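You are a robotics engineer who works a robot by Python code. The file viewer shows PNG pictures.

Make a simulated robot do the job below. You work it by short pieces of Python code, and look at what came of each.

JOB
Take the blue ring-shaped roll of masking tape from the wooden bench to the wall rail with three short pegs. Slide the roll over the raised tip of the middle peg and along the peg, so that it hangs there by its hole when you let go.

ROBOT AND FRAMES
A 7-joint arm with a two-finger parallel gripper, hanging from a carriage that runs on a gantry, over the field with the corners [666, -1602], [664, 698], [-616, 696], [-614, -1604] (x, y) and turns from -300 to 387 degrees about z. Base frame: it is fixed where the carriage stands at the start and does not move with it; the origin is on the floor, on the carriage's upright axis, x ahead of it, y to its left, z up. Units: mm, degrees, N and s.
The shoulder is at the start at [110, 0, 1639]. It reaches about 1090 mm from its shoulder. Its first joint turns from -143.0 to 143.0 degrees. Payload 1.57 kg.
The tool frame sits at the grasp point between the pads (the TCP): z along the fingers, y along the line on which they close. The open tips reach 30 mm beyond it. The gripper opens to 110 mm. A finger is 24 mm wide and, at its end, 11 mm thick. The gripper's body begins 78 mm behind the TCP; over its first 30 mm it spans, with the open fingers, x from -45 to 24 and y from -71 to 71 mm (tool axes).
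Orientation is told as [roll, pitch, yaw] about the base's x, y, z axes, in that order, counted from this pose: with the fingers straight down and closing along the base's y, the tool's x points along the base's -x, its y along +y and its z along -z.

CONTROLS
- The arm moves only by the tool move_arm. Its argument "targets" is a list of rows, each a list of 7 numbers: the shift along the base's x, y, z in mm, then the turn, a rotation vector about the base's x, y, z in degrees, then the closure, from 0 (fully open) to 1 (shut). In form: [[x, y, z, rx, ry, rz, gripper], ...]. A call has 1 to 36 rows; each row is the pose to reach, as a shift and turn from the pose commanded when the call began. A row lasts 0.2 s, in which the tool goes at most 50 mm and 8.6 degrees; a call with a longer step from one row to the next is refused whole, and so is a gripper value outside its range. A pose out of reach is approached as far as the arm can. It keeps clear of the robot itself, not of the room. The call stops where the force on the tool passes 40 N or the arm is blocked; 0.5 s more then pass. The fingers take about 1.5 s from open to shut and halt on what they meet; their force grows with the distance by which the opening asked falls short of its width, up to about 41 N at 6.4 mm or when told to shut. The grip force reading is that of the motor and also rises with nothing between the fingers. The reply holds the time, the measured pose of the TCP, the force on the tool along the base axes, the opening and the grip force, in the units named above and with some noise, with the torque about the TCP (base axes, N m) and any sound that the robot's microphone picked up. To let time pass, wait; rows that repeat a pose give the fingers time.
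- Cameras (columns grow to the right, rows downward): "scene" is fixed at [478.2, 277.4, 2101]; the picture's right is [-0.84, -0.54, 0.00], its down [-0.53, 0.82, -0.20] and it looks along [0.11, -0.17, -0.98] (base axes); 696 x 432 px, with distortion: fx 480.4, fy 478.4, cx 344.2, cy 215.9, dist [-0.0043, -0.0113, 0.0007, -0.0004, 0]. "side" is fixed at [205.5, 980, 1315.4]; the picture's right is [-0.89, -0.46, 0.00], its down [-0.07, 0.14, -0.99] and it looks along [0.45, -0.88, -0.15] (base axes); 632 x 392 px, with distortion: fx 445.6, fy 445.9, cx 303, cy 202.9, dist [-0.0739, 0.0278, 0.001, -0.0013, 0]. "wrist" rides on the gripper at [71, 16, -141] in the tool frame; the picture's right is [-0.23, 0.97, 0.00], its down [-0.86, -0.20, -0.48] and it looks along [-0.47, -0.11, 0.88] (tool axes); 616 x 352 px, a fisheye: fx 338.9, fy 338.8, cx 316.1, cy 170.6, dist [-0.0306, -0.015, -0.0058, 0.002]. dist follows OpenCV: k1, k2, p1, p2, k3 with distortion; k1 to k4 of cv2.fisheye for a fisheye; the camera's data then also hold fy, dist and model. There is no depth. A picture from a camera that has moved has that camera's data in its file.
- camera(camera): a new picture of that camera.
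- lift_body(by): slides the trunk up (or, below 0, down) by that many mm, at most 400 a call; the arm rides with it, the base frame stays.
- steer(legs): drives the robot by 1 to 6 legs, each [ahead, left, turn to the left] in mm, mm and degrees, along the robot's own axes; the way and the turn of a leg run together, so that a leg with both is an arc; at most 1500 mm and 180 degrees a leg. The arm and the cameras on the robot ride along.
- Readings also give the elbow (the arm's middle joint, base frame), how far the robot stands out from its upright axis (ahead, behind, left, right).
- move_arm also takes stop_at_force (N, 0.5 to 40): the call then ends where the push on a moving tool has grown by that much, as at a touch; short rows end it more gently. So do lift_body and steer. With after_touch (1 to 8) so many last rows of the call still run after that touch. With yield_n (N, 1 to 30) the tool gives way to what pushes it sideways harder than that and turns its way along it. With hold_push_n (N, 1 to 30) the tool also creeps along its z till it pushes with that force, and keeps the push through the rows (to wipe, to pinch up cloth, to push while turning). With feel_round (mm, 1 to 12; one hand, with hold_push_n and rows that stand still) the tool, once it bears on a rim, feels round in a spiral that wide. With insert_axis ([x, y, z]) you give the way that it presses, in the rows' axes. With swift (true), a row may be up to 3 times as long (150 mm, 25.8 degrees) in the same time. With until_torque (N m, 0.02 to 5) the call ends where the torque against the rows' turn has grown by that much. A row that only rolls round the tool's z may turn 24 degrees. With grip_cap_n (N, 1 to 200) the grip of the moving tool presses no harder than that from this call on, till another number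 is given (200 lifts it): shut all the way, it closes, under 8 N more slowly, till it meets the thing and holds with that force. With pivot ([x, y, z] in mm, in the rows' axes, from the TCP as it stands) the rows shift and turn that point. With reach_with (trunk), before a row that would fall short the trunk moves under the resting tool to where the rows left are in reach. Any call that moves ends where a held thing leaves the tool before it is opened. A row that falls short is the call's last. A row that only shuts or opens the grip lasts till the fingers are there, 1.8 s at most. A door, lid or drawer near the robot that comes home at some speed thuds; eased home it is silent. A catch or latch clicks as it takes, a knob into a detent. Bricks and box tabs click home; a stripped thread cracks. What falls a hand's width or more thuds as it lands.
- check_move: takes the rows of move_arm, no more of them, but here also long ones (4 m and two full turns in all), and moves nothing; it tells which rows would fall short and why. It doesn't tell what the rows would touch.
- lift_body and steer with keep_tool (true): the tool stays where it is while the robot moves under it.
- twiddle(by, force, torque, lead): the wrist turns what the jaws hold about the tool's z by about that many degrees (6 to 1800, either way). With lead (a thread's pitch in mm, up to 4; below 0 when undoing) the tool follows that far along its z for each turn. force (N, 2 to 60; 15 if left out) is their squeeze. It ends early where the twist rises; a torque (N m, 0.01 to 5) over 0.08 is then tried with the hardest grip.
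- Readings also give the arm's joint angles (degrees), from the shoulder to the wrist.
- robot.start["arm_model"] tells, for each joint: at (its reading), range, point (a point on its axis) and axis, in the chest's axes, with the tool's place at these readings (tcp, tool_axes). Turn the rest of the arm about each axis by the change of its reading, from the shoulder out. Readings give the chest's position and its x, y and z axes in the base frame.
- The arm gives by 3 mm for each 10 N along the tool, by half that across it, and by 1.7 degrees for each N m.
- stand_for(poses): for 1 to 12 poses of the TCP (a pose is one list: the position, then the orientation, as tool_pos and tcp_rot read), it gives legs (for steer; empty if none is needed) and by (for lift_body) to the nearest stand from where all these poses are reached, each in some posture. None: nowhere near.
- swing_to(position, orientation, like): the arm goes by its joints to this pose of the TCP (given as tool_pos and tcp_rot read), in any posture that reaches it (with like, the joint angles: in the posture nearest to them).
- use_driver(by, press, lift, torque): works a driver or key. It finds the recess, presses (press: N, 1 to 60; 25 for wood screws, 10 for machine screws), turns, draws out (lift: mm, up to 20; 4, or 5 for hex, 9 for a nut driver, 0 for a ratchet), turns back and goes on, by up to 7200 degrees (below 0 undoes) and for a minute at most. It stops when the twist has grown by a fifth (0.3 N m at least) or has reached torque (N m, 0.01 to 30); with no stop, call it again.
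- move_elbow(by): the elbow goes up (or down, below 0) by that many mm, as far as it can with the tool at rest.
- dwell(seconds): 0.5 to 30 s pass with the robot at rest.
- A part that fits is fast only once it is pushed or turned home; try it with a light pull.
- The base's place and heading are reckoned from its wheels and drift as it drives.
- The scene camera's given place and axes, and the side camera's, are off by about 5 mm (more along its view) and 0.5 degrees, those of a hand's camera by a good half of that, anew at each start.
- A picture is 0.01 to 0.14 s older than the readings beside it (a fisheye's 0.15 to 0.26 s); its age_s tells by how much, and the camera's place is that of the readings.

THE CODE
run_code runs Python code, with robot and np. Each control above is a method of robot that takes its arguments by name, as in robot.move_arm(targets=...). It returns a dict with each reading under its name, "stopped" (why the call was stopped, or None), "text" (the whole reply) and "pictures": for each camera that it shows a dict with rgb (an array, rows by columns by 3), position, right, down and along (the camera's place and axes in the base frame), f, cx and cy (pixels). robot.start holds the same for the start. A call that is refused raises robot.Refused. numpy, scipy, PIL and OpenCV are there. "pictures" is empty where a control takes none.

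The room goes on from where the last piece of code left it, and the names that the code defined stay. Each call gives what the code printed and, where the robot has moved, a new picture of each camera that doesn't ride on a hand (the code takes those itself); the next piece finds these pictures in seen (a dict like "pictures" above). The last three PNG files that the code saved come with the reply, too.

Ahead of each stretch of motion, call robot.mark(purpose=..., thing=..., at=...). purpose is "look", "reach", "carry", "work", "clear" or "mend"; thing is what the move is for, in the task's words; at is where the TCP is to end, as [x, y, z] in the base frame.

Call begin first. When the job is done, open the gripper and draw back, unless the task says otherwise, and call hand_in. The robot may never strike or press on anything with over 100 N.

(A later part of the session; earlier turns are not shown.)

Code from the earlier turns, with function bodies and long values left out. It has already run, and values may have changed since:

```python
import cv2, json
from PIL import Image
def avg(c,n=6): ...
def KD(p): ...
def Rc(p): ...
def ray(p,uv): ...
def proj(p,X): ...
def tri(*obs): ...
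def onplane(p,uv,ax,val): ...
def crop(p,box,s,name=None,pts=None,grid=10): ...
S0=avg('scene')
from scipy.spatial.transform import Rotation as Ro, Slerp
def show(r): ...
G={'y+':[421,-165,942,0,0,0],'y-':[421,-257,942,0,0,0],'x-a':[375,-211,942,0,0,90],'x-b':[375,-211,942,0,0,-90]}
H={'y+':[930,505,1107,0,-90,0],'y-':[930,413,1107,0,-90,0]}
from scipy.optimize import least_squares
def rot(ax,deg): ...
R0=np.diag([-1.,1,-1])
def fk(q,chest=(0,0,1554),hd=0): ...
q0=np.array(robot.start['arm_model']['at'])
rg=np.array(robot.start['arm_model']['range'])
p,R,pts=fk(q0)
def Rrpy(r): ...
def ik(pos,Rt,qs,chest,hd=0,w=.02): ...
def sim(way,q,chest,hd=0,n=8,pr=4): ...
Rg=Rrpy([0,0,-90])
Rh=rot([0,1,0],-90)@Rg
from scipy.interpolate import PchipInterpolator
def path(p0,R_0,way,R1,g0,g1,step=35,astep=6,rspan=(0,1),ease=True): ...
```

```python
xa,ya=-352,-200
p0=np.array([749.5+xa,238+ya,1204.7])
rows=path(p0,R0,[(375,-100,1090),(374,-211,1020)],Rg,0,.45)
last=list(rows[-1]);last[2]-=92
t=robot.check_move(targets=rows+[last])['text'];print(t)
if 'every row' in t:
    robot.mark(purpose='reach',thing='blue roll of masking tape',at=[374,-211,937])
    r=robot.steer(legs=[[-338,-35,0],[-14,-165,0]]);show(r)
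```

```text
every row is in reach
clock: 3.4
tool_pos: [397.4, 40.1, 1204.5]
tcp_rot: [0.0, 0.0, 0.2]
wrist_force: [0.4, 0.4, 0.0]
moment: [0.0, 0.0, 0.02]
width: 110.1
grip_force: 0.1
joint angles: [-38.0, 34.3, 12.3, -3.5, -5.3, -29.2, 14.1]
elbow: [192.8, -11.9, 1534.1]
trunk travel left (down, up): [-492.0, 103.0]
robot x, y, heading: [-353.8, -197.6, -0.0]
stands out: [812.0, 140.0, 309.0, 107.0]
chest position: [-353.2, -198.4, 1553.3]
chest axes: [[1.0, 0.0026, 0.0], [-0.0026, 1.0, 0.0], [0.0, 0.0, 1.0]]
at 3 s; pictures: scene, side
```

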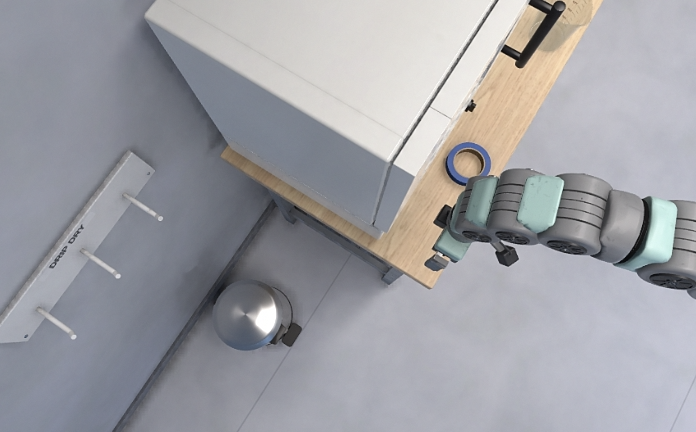

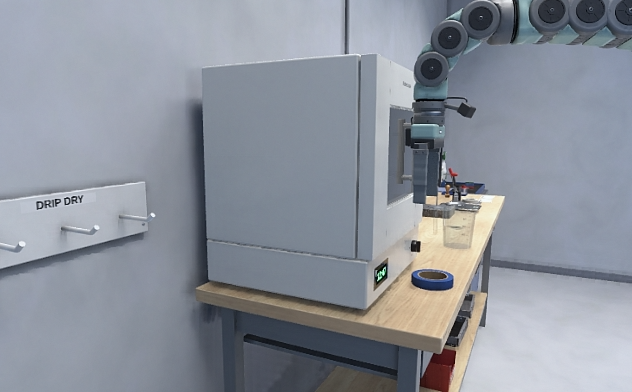

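```python
W1=avg('wrist',4);S1=avg('scene');D1=avg('side');r1=r
def circ(c,rad,n=60,R=np.eye(3)):
    a=np.linspace(0,2*np.pi,n,endpoint=False);return np.array(c)+(np.c_[np.cos(a),np.sin(a),0*a]*rad)@R.T
crop(W1,(0,0,616,352),2,'a.png',grid=50,pts=proj(W1,circ([421,-211,932],55.5)))
def tips(r):
    R=Rrpy(r['tcp_rot']);w=r['width']/2
    return np.array([np.array(r['tool_pos'])+R@[dx,dy,30] for dx in(-12,12) for dy in(-w-11,-w,w,w+11)])
crop(D1,(390,110,470,220),8,'b.png',pts=proj(D1,tips(r)))
crop(S1,(400,180,530,300),8,'c.png',pts=proj(S1,tips(r)))
```

```text
at 3 s; pictures: a.png, b.png, c.png
```

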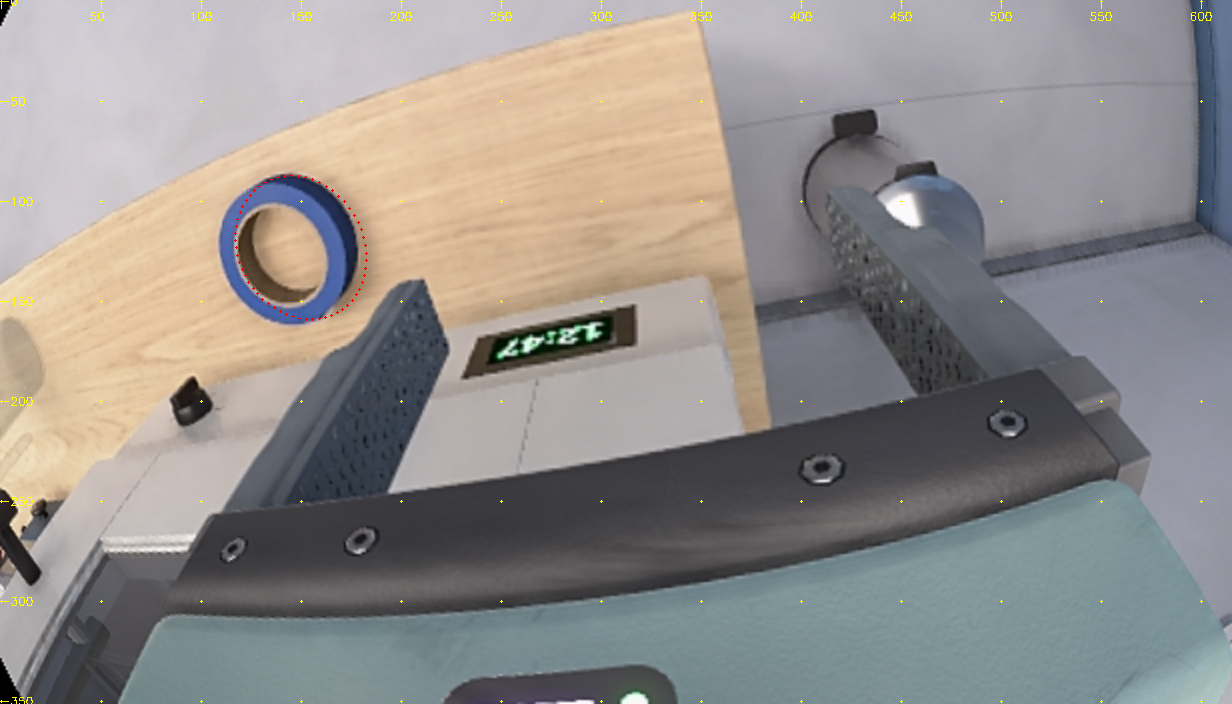

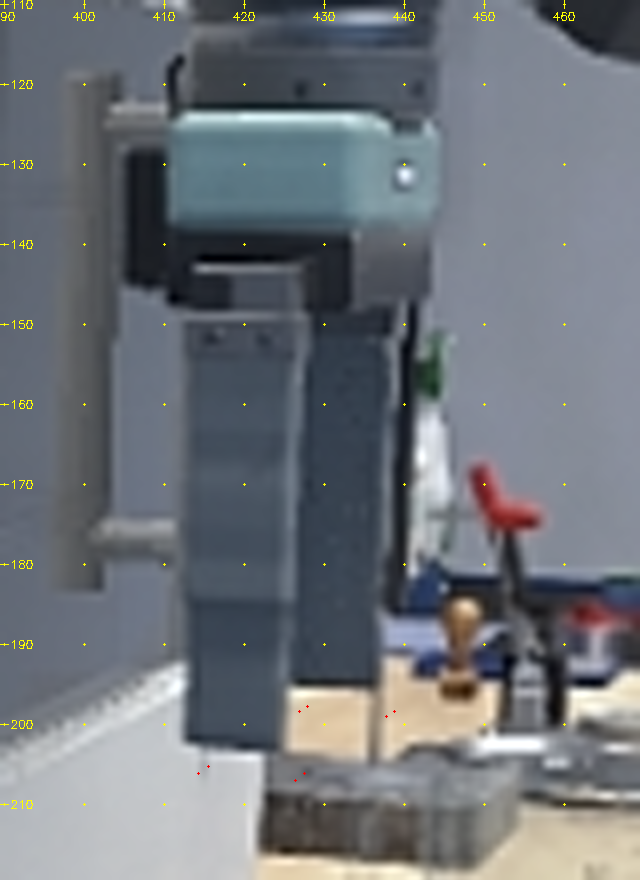

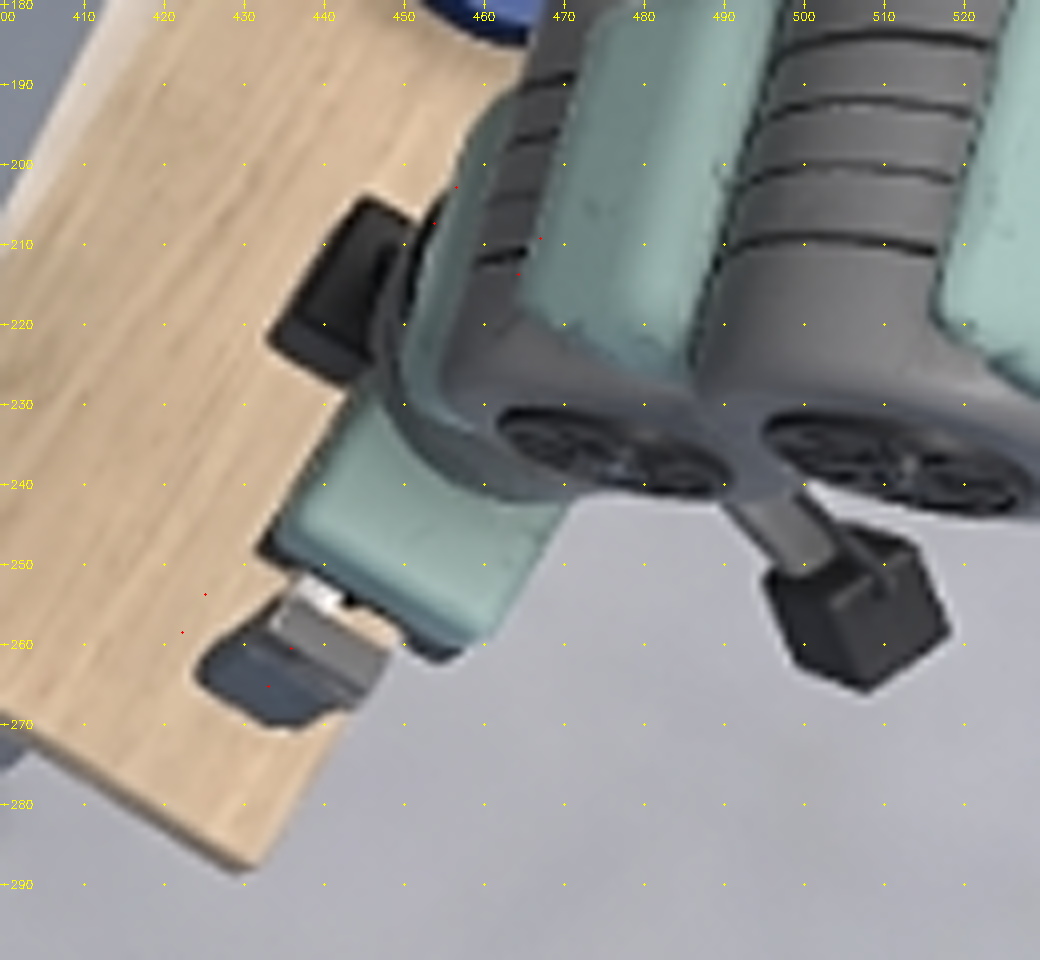

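```python
def bluecont(p,box,s=6,thr=None):
    x0,y0,x1,y1=box
    im=cv2.resize(p['rgb'][y0:y1,x0:x1].astype(np.float32),None,fx=s,fy=s,interpolation=cv2.INTER_CUBIC)
    m=((im[...,2]-im[...,0])>(thr or 12)).astype(np.uint8)
    cs,h=cv2.findContours(m,cv2.RETR_CCOMP,cv2.CHAIN_APPROX_NONE)
    cs=sorted(cs,key=lambda c:-cv2.contourArea(c))
    return [(c[:,0]+.5)/s-.5+[x0,y0] for c in cs[:2]]
o,i=bluecont(W1,(104,82,185,167))
def fitc(P):
    A=np.c_[2*P[:,:2],np.ones(len(P))];s=np.linalg.lstsq(A,(P[:,:2]**2).sum(1),rcond=None)[0];rad=np.sqrt(s[2]+s[0]**2+s[1]**2)
    return s[:2].round(1),rad.round(1),np.std(np.linalg.norm(P[:,:2]-s[:2],axis=1)).round(2)
for z in(920,925,930,935,940):
    print(z,fitc(np.array([onplane(W1,u,2,z) for u in i[::5]])))
crop(W1,(95,75,195,175),9,'a.png',pts=np.r_[o[::10],i[::10]])
crop(W1,(150,70,520,220),4,'b.png',pts=proj(W1,tips(r1)),grid=20)
```

```text
920 (array([ 424. , -237.1]), np.float64(42.2), np.float64(0.14))
925 (array([ 422.8, -233.7]), np.float64(41.7), np.float64(0.14))
930 (array([ 421.7, -230.2]), np.float64(41.2), np.float64(0.14))
935 (array([ 420.6, -226.8]), np.float64(40.7), np.float64(0.14))
940 (array([ 419.4, -223.4]), np.float64(40.2), np.float64(0.14))
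at 3 s; pictures: a.png, b.png
```

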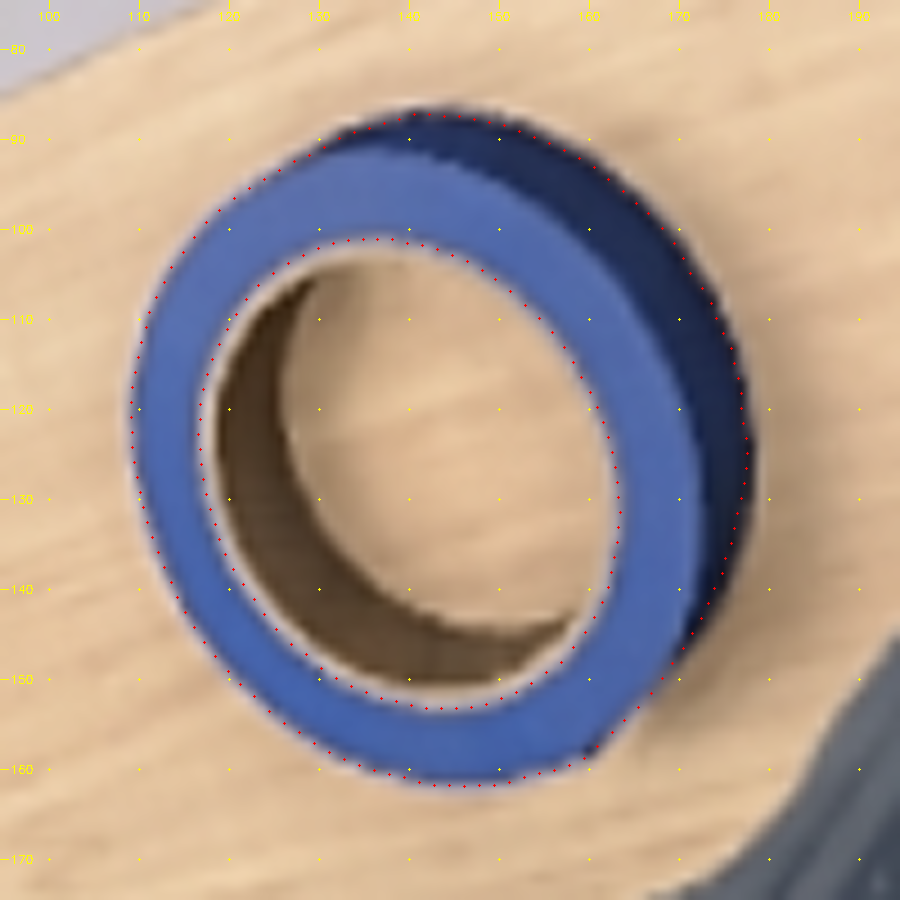

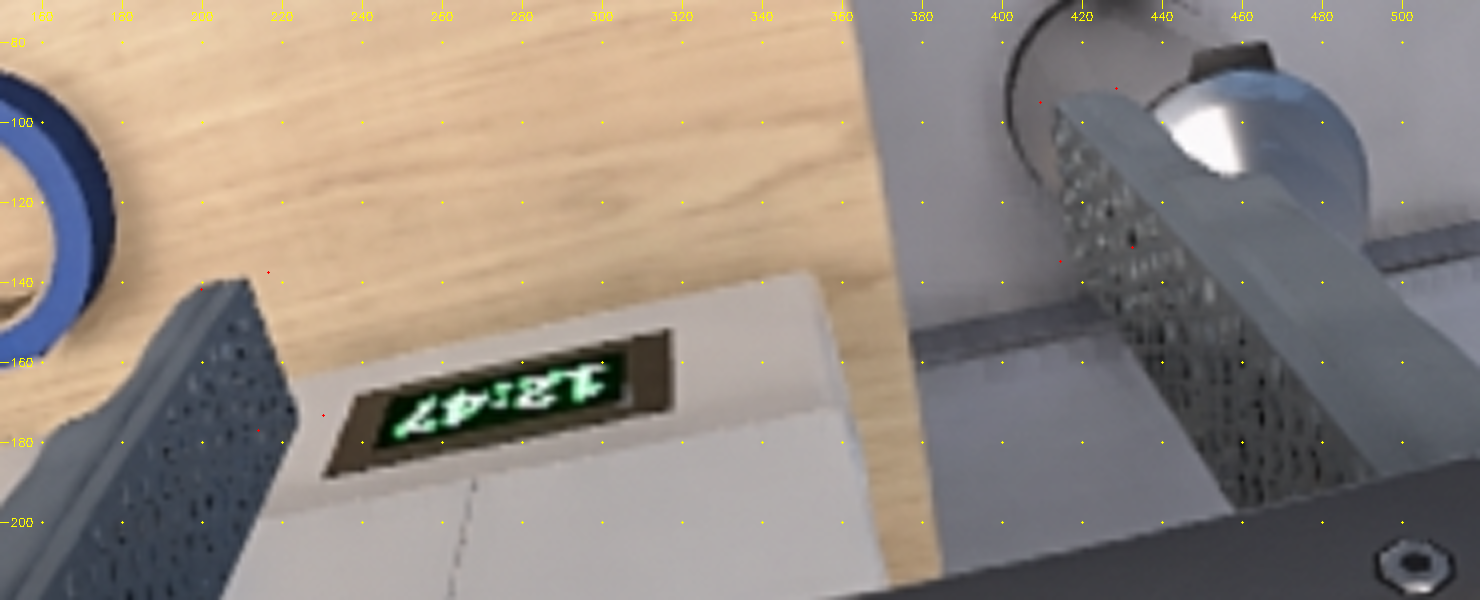

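```python
def cur(r): return np.array(r['tool_pos'],float),Rrpy(r['tcp_rot'])
p0,Rn=cur(r)
rows=path(p0,Rn,[(376,-110,1080),(374,-226,1005)],Rg,0,.5)
t=robot.check_move(targets=rows)['text'];print(t)
if 'every row' in t:
    robot.mark(purpose='reach',thing='blue roll of masking tape',at=[374,-226,942])
    r=robot.move_arm(targets=rows);show(r)
    W2=avg('wrist',4);D2=avg('side');r2=r
    crop(W2,(0,0,616,352),2,'a.png',grid=50,pts=proj(W2,circ([420.6,-226.8,935],40.7)))
    crop(D2,(390,180,490,310),7,'b.png',pts=proj(D2,tips(r)))
```

```text
every row is in reach
clock: 7.1
tool_pos: [373.3, -227.6, 1006.3]
tcp_rot: [-0.2, 0.2, -89.8]
wrist_force: [-0.3, -0.6, 0.0]
moment: [-0.03, 0.02, -0.01]
width: 55.3
grip_force: 0.1
joint angles: [-33.0, 26.2, 23.3, -2.4, 8.8, -24.3, 74.2]
elbow: [188.7, -174.5, 1377.0]
joints allow a turn about the tool's z of: [90.0, -260.0]
trunk travel left (down, up): [-492.0, 103.0]
robot x, y, heading: [-353.8, -198.1, 0.1]
stands out: [789.0, 140.0, 158.0, 105.0]
chest position: [-352.4, -199.4, 1553.2]
chest axes: [[1.0, 0.0026, 0.0], [-0.0026, 1.0, 0.0001], [0.0, -0.0001, 1.0]]
at 7 s; pictures: scene, side, a.png, b.png
```

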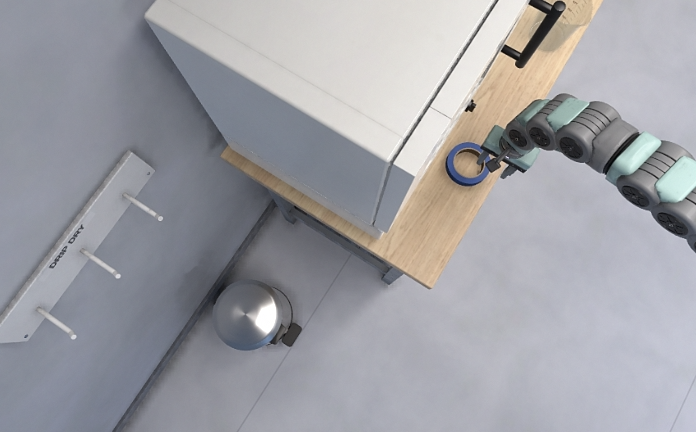

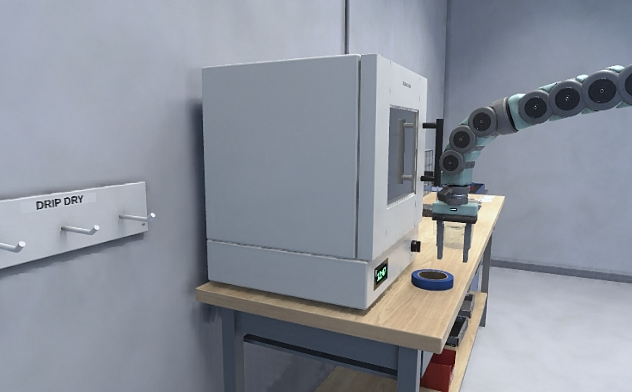

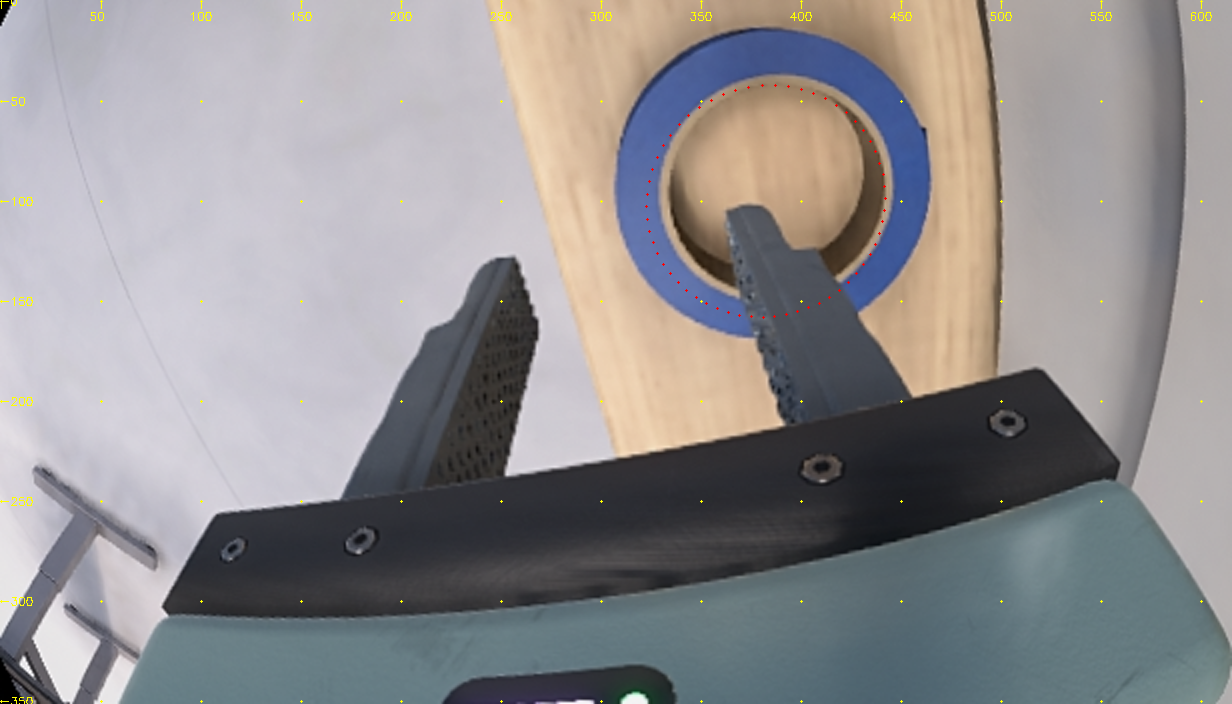

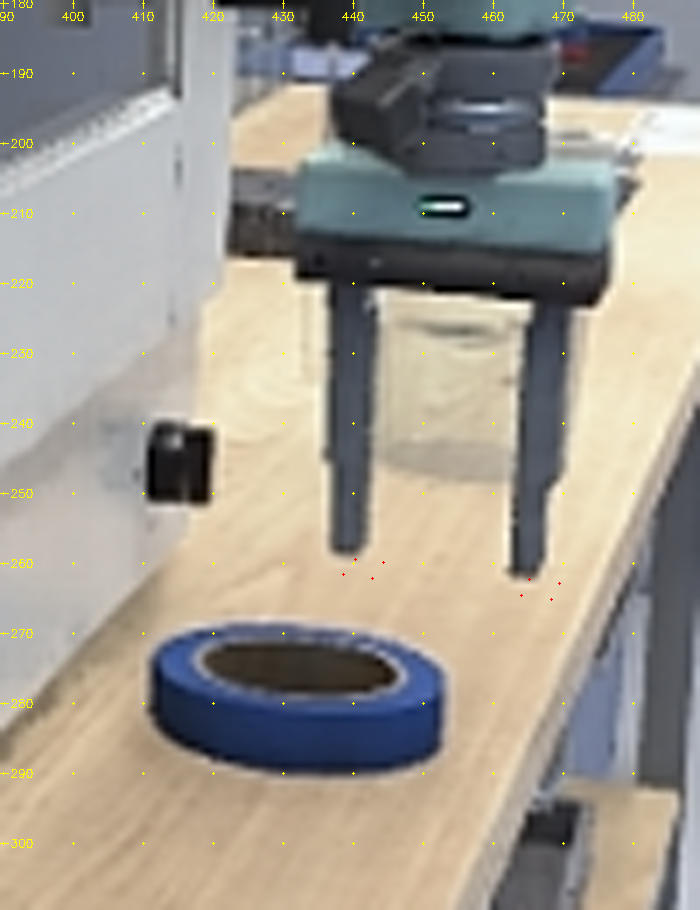

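```python
c=bluecont(W2,(300,8,472,175),thr=30)[0]
keep=~((c[:,1]>100)&(c[:,0]>358)&(c[:,0]<432)); c=c[keep][::6]
for z in(920,925,930,935,940):
    Pp=np.array([onplane(W2,u,2,z) for u in c]);cc=onplane(W2,(387,91),2,z);d=np.linalg.norm(Pp-cc,axis=1)
    print(z,'W2 in',fitc(Pp[d<48]),'out',fitc(Pp[d>=48]),'W1',fitc(np.array([onplane(W1,u,2,z) for u in i[::5]])))
# side camera, relative to the fingertips
print('tip front edge',onplane(D2,(439.4,258.8),1,-215.6),onplane(D2,(464.8,262.2),1,-215.6))
for y in(-222,-228,-234): print('tape top centre',onplane(D2,(432.1,274.9),1,y),'front top',onplane(D2,(434,281.6),1,y+56),'front bottom',onplane(D2,(434,290.2),1,y+56))
```

```text
920 W2 in (array([ 426.9, -227.9]), np.float64(43.0), np.float64(0.08)) out (array([ 426.9, -227.2]), np.float64(57.9), np.float64(0.5)) W1 (array([ 424. , -237.1]), np.float64(42.2), np.float64(0.14))
925 W2 in (array([ 426.2, -226.3]), np.float64(42.1), np.float64(0.08)) out (array([ 426.1, -225.6]), np.float64(56.6), np.float64(0.49)) W1 (array([ 422.8, -233.7]), np.float64(41.7), np.float64(0.14))
930 W2 in (array([ 425.4, -224.6]), np.float64(41.1), np.float64(0.08)) out (array([ 425.3, -224. ]), np.float64(55.3), np.float64(0.48)) W1 (array([ 421.7, -230.2]), np.float64(41.2), np.float64(0.14))
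935 W2 in (array([ 424.6, -223. ]), np.float64(40.2), np.float64(0.07)) out (array([ 424.5, -222.4]), np.float64(54.0), np.float64(0.47)) W1 (array([ 420.6, -226.8]), np.float64(40.7), np.float64(0.14))
940 W2 in (array([ 423.8, -221.4]), np.float64(39.2), np.float64(0.07)) out (array([ 423.8, -220.8]), np.float64(52.8), np.float64(0.46)) W1 (array([ 419.4, -223.4]), np.float64(40.2), np.float64(0.14))
tip front edge [ 410.14731083 -215.6         984.26826761] [ 343.82380729 -215.6         983.36045908]
tape top centre [ 428.58047171 -222.          934.59234311] front top [ 412.36358483 -166.          934.89643953] front bottom [ 411.15856492 -166.          911.48139919]
tape top centre [ 429.69401815 -228.          932.69147294] front top [ 413.44664025 -172.          932.9042743 ] front bottom [ 412.23531133 -172.          909.36664211]
tape top centre [ 430.8075646  -234.          930.79060278] front top [ 414.52969567 -178.          930.91210906] front bottom [ 413.31205774 -178.          907.25188504]
at 7 s; pictures: none, as the robot has not moved
```

```python
p0,Rn=cur(r)
tgt=np.array([379.4,-225,938.3])
rows=path(p0,Rn,[(378.5,-225.3,975),tgt],Rg,.5,.6,step=13)
t=robot.check_move(targets=rows)['text'];print(t)
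if 'every row' in t:
    robot.mark(purpose='reach',thing='blue roll of masking tape',at=list(map(float,tgt)))
    r=robot.move_arm(targets=rows);show(r)
    if not r['stopped'] and np.linalg.norm(r['wrist_force'])<3 and np.linalg.norm(np.array(r['tool_pos'])-tgt)<4:
        r=robot.move_arm(targets=[[0,0,0,0,0,0,1]],grip_cap_n=30);show(r)
    W3=avg('wrist',4);D3=avg('side');r3=r
    crop(W3,(0,0,616,352),2,'a.png',grid=50)
    crop(D3,(390,200,490,310),7,'b.png')
```

```text
every row is in reach
clock: 9.1
tool_pos: [390.6, -223.2, 953.4]
tcp_rot: [2.5, 0.4, -90.0]
wrist_force: [1.2, 0.8, 5.6]
moment: [0.02, -0.17, 0.03]
width: 44.8
grip_force: 0.6
joint angles: [-22.7, 22.8, 16.0, 0.5, 12.6, -23.7, 79.1]
elbow: [181.6, -187.7, 1320.6]
joints allow a turn about the tool's z of: [90.0, -260.0]
trunk travel left (down, up): [-492.0, 103.0]
robot x, y, heading: [-354.6, -201.5, -0.1]
stands out: [795.0, 140.0, 127.0, 100.0]
chest position: [-352.0, -199.7, 1552.9]
chest axes: [[1.0, 0.0024, 0.0007], [-0.0024, 1.0, 0.0001], [-0.0007, -0.0001, 1.0]]
stops so far: 1, the hardest at 45 N
stopped in row 6: the force on the tool passed its limit at 45 N (the readings are from after the stop); the commanded pose is now the measured one
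at 9 s; hardest force stop 45 N; pictures: scene, side, a.png, b.png
```

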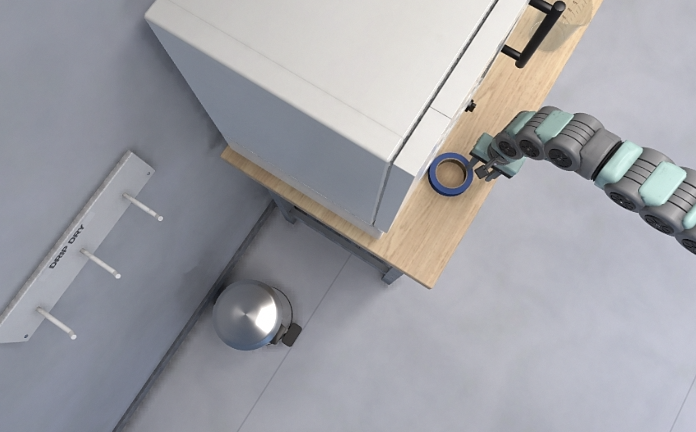

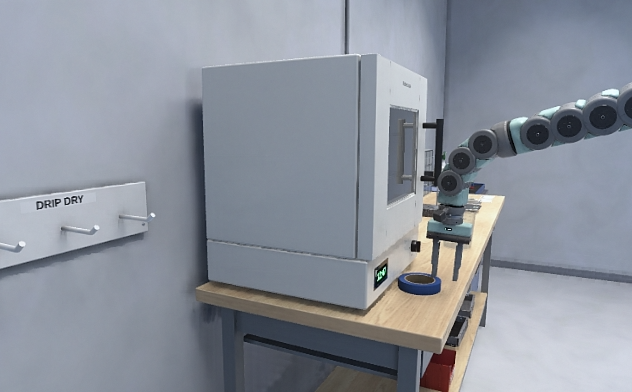

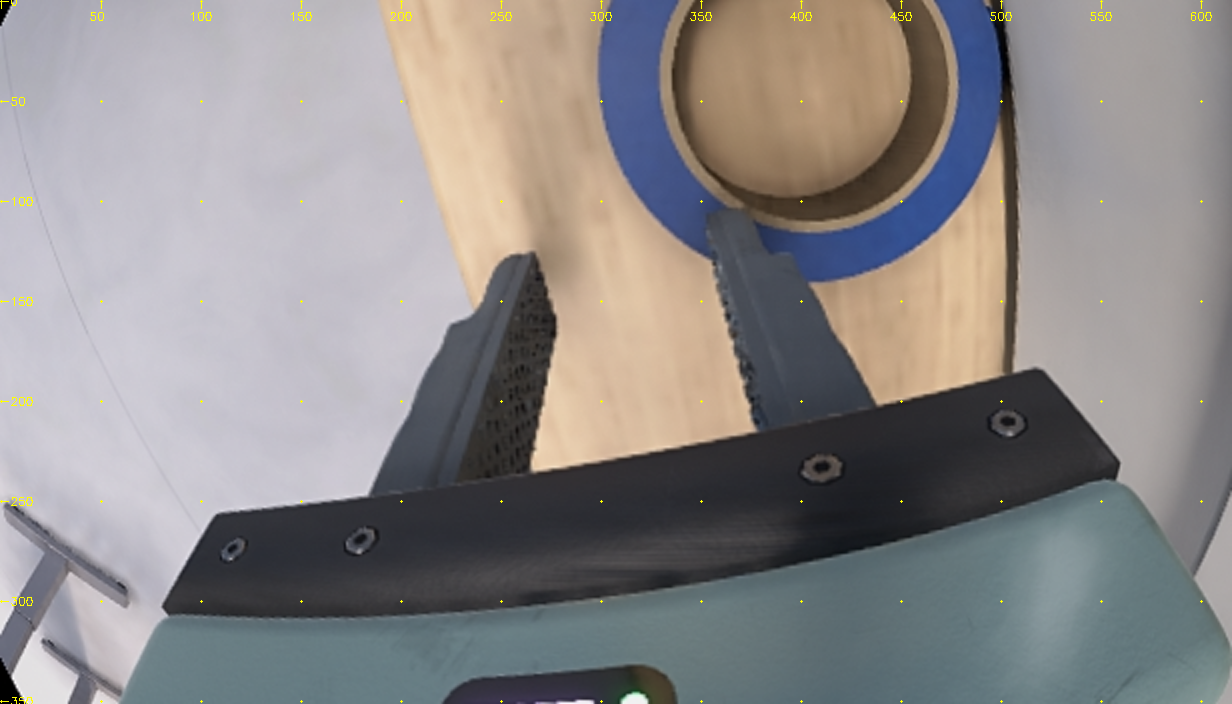

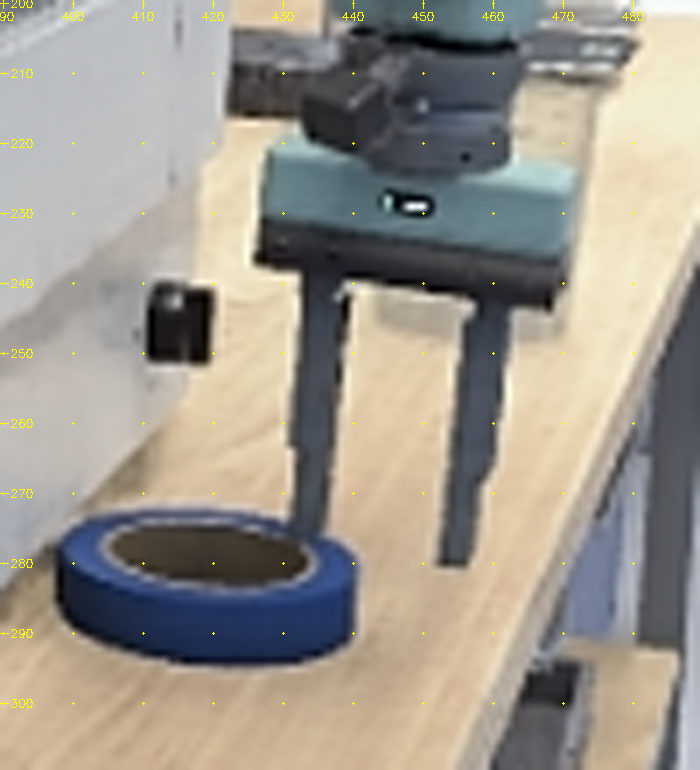

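```python
print(np.round(rows,2))
c=bluecont(W3,(292,0,505,150),thr=30)
c=np.concatenate(c);keep=~((c[:,1]>98)&(c[:,0]>348)&(c[:,0]<408))&(c[:,1]>2); c=c[keep][::6]
for z in(922,925,928,931):
    Pp=np.array([onplane(W3,u,2,z) for u in c]);cc=onplane(W3,(404,42),2,z);d=np.linalg.norm(Pp-cc,axis=1)
    print(z,'W3 in',fitc(Pp[d<48]),'out',fitc(Pp[d>=48]))
print(tips(r).round(1))
print([onplane(W3,u,2,912).round(1) for u in[(503,10),(507,80),(507,160)]])
S3=avg('scene')
a=crop(S0,(380,60,540,240),4,grid=20);b=crop(S3,(380,60,540,240),4,grid=20);Image.fromarray(np.hstack([a,b])).save('a.png')
for rr in(r2,r3):
    p,R,pts=fk(rr['joint angles'],rr['chest position'],.14);print(p.round(1),rr['tool_pos'],Ro.from_matrix(R@R0.T).as_euler('xyz',degrees=True).round(1))
q=np.array(r2['joint angles'])
for rw in rows:
    q,e=ik(p0+rw[:3],Rg,q,r2['chest position'],.14);print((p0+rw[:3]).round(),q.round(1))
```

```text
[[ 1.900e+00  8.500e-01 -8.400e+00 -3.000e-02 -3.000e-02 -3.000e-02
   5.100e-01]
 [ 4.010e+00  1.800e+00 -1.963e+01 -6.000e-02 -6.000e-02 -6.000e-02
   5.300e-01]
 [ 5.300e+00  2.340e+00 -3.373e+01 -1.000e-01 -1.000e-01 -1.000e-01
   5.500e-01]
 [ 5.800e+00  2.500e+00 -4.792e+01 -1.400e-01 -1.400e-01 -1.400e-01
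   5.700e-01]
 [ 6.040e+00  2.580e+00 -5.936e+01 -1.700e-01 -1.800e-01 -1.800e-01
   5.900e-01]
 [ 6.100e+00  2.600e+00 -6.800e+01 -2.000e-01 -2.000e-01 -2.000e-01
   6.000e-01]]
922 W3 in (array([ 450.9, -179.8]), np.float64(42.8), np.float64(0.06)) out (array([ 451.2, -179.3]), np.float64(57.8), np.float64(0.25))
925 W3 in (array([ 450. , -179.3]), np.float64(42.0), np.float64(0.06)) out (array([ 450.3, -178.8]), np.float64(56.8), np.float64(0.24))
928 W3 in (array([ 449.2, -178.9]), np.float64(41.3), np.float64(0.06)) out (array([ 449.4, -178.4]), np.float64(55.8), np.float64(0.24))
931 W3 in (array([ 448.3, -178.4]), np.float64(40.6), np.float64(0.06)) out (array([ 448.5, -177.9]), np.float64(54.8), np.float64(0.23))
[[ 358.5 -235.   921.9]
 [ 369.5 -235.   922.4]
 [ 414.3 -235.   924.3]
 [ 425.3 -235.   924.8]
 [ 358.5 -211.   922.1]
 [ 369.5 -211.   922.5]
 [ 414.3 -211.   924.5]
 [ 425.3 -211.   925. ]]
[array([ 519.9, -169. ,  912. ]), array([ 517.9, -214.7,  912. ]), array([ 518. , -273.2,  912. ])]
[ 374.5 -225.  1006.7] [373.3, -227.6, 1006.3] [ -0.2   0.2 -89.7]
[ 390.5 -223.3  955. ] [390.6, -223.2, 953.4] [  2.8   0.3 -90. ]
[ 375. -227.  998.] [-31.6  25.8  22.3  -2.3   9.2 -24.   74.9]
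[ 377. -226.  987.] [-28.7  25.4  20.3  -2.    9.5 -23.8  76.1]
[ 379. -225.  973.] [-25.2  24.8  17.9  -1.7   9.5 -23.6  77.4]
[ 379. -225.  958.] [-21.4  24.3  15.3  -1.3   9.2 -23.3  78.9]
[ 379. -225.  947.] [-17.7  23.8  12.9  -1.    8.5 -23.2  80.3]
[ 379. -225.  938.] [-14.3  23.5  10.7  -0.6   7.5 -23.1  81.6]
at 9 s; pictures: a.png
```

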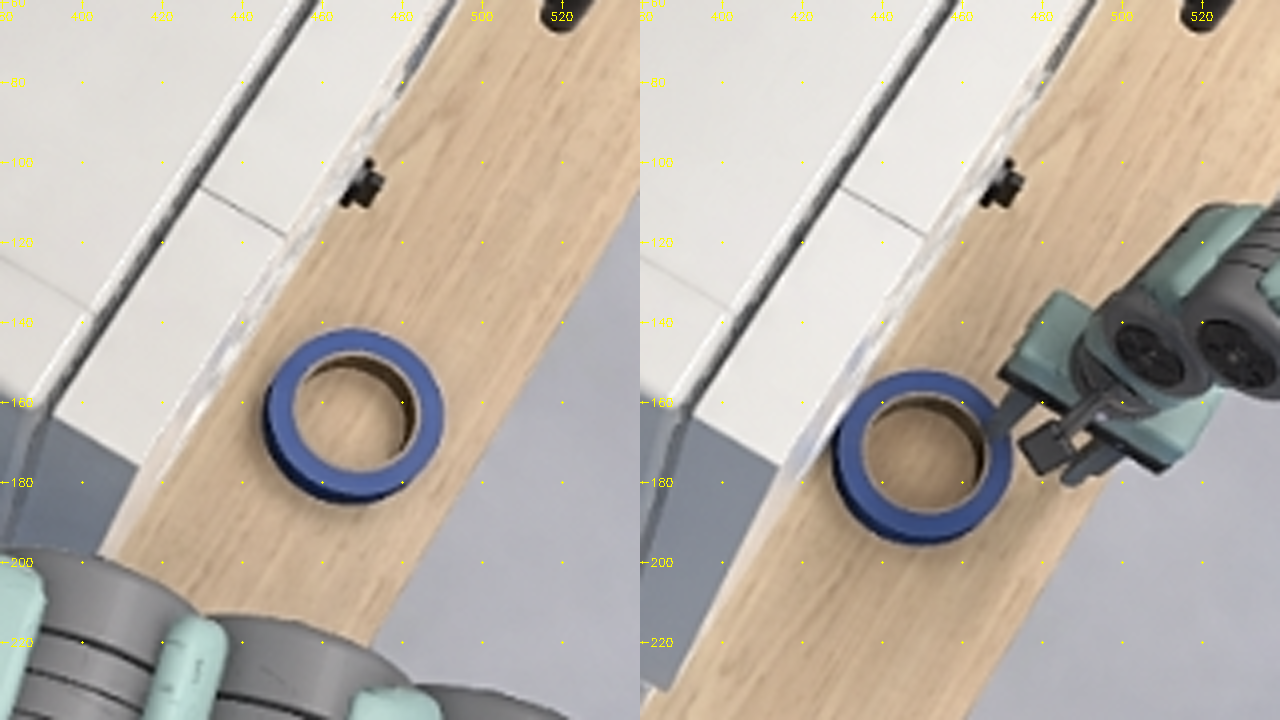

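```python
p0,Rn=cur(r)
rows=path(p0,Rn,[(389,-222,972),(396,-203,992),(403.6,-178.6,996)],Rg,.593,.593,step=7,rspan=(.2,1))
q=np.array(r['joint angles'])
for rw in rows:
    q,e=ik(p0+rw[:3],Ro.from_rotvec(np.radians(rw[3:6])).as_matrix()@Rn,q,r['chest position'],.14);print((p0+rw[:3]).round(),q.round(1),round(e,1))
t=robot.check_move(targets=rows)['text'];print(t)
if 'every row' in t:
    robot.mark(purpose='mend',thing='blue roll of masking tape',at=[403.6,-178.6,996])
    r=robot.move_arm(targets=rows,stop_at_force=10);show(r)
    W4=avg('wrist',4);D4=avg('side');r4=r
    crop(W4,(0,0,616,352),2,'a.png',grid=50,pts=proj(W4,circ([449.3,-178.7,928],41.3)))
    crop(D4,(380,180,490,310),7,'b.png',pts=proj(D4,tips(r)))
```

```text
[ 390. -223.  959.] [-23.4  22.9  16.5   0.5  12.7 -23.9  78.8] 0.0
[ 389. -223.  964.] [-25.3  23.   17.7   0.4  13.3 -24.1  78.3] 0.0
[ 389. -222.  970.] [-26.7  23.2  18.6   0.3  13.5 -24.3  77.9] 0.0
[ 389. -221.  976.] [-27.3  23.4  18.9   0.3  13.1 -24.6  78. ] 0.0
[ 391. -215.  984.] [-27.4  23.7  18.8   0.3  12.3 -24.9  78.6] 0.0
[ 394. -208.  989.] [-26.8  24.   18.    0.4  11.2 -25.2  79.7] 0.0
[ 397. -201.  992.] [-25.7  24.2  16.9   0.4  10.1 -25.5  80.9] 0.0
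[ 399. -195.  994.] [-24.3  24.4  15.7   0.5   9.1 -25.6  82.2] 0.0
[ 400. -189.  995.] [-22.9  24.5  14.4   0.5   8.2 -25.7  83.4] 0.0
[ 402. -184.  996.] [-21.3  24.6  13.1   0.5   7.3 -25.8  84.6] 0.0
[ 404. -179.  996.] [-19.7  24.7  11.7   0.6   6.4 -25.9  85.7] 0.0
every row is in reach
clock: 12.6
tool_pos: [400.5, -179.1, 994.4]
tcp_rot: [-0.3, -0.3, -90.1]
wrist_force: [-0.3, -1.0, -1.1]
moment: [0.02, 0.02, 0.01]
width: 44.5
grip_force: 0.0
joint angles: [-20.9, 24.4, 12.5, 0.9, 6.8, -26.2, 85.7]
elbow: [201.1, -162.2, 1351.1]
joints allow a turn about the tool's z of: [80.0, -270.0]
trunk travel left (down, up): [-492.0, 103.0]
robot x, y, heading: [-354.7, -201.4, -0.1]
stands out: [810.0, 140.0, 123.0, 100.0]
chest position: [-352.1, -199.5, 1552.4]
chest axes: [[1.0, 0.0026, 0.0], [-0.0026, 1.0, 0.0], [0.0, 0.0, 1.0]]
stops so far: 1, the hardest at 45 N
at 13 s; pictures: scene, side, a.png, b.png
```

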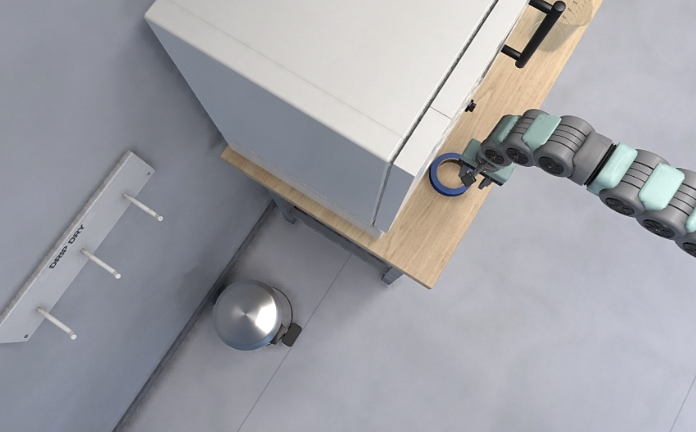

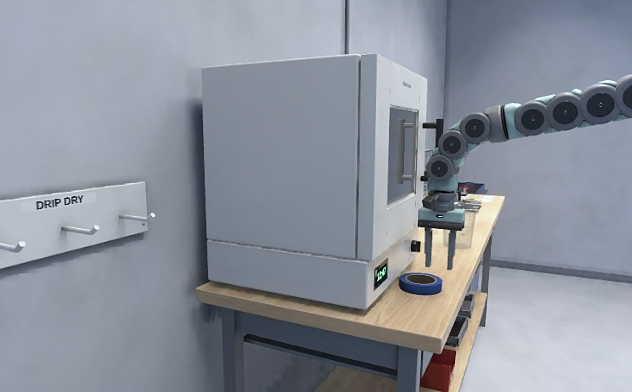

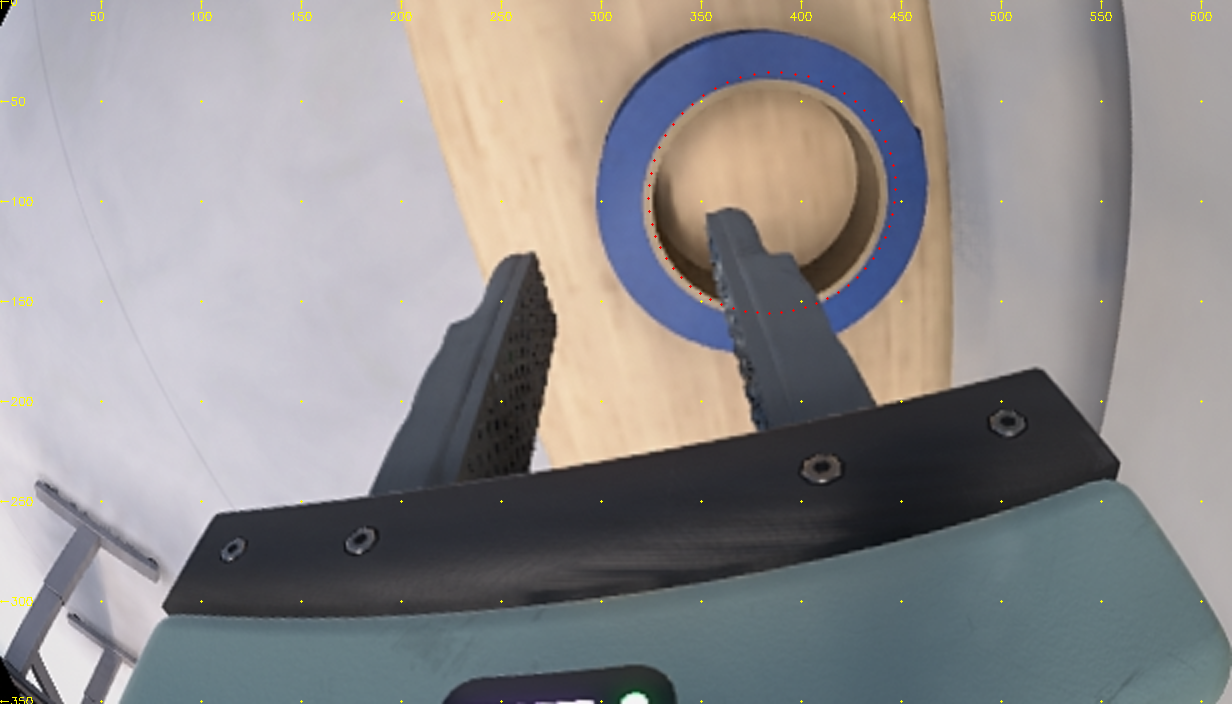

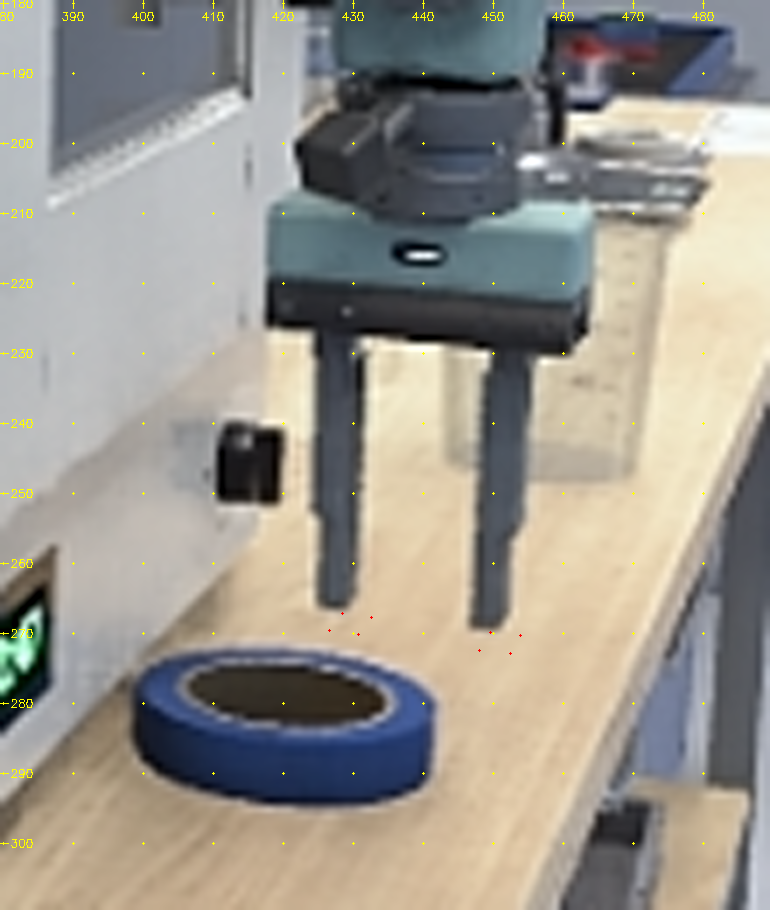

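```python
c=bluecont(W4,(290,8,470,182),thr=30)[0]
keep=~((c[:,1]>100)&(c[:,0]>348)&(c[:,0]<422)); c=c[keep][::6]
z=929;Pp=np.array([onplane(W4,u,2,z) for u in c]);cc=onplane(W4,(381,96),2,z);d=np.linalg.norm(Pp-cc,axis=1)
cen,rad,_=fitc(Pp[d<48]);print(cen,rad)
off=cen-[45.9,0]-np.array(r['tool_pos'][:2]);print(off)
if np.linalg.norm(off)<4:
    robot.mark(purpose='reach',thing='blue roll of masking tape',at=[400.5,-179.1,936])
    r=robot.lift_body(by=-58.5,stop_at_force=6);show(r)
    if not r['stopped'] and np.linalg.norm(r['wrist_force'])<3:
        r=robot.move_arm(targets=[[0,0,0,0,0,0,1]],grip_cap_n=30);show(r)
    W5=avg('wrist',4);D5=avg('side');r5=r
    crop(W5,(0,0,616,352),2,'a.png',grid=50)
    crop(D5,(380,200,490,310),7,'b.png')
```

```text
[ 446.5 -179.7] 41.1
[ 0.1 -0.6]
clock: 16.9
tool_pos: [400.6, -179.4, 935.7]
tcp_rot: [-0.4, -0.3, -90.0]
wrist_force: [0.5, 0.8, 0.1]
moment: [0.01, -0.07, -0.01]
width: 44.5
grip_force: 0.1
joint angles: [-19.3, 24.2, 11.4, 1.1, 6.4, -26.2, 86.3]
elbow: [201.8, -165.6, 1292.8]
trunk travel left (down, up): [-434.0, 161.0]
robot x, y, heading: [-354.7, -201.4, -0.1]
stands out: [810.0, 140.0, 118.0, 100.0]
chest position: [-352.3, -200.4, 1498.1]
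chest axes: [[1.0, 0.0026, -0.0001], [-0.0026, 1.0, 0.0], [0.0001, 0.0, 1.0]]
stops so far: 1, the hardest at 45 N
clock: 19.2
tool_pos: [401.4, -177.1, 937.1]
tcp_rot: [-0.6, -0.1, -90.2]
wrist_force: [1.1, -1.8, 3.8]
mean force: [-0.18, -0.15, 0.57]
moment: [0.06, -0.3, -0.05]
width: 18.0
grip_force: 26.1
joint angles: [-18.0, 24.4, 10.6, 0.9, 5.9, -26.2, 86.7]
elbow: [201.7, -163.3, 1293.6]
joints allow a turn about the tool's z of: [80.0, -270.0]
trunk travel left (down, up): [-434.0, 161.0]
robot x, y, heading: [-354.7, -201.4, -0.1]
stands out: [811.0, 140.0, 116.0, 100.0]
chest position: [-352.0, -200.4, 1498.2]
chest axes: [[1.0, 0.0026, 0.0003], [-0.0026, 1.0, 0.0], [-0.0003, 0.0, 1.0]]
stops so far: 1, the hardest at 45 N
at 19 s; pictures: scene, side, a.png, b.png
```

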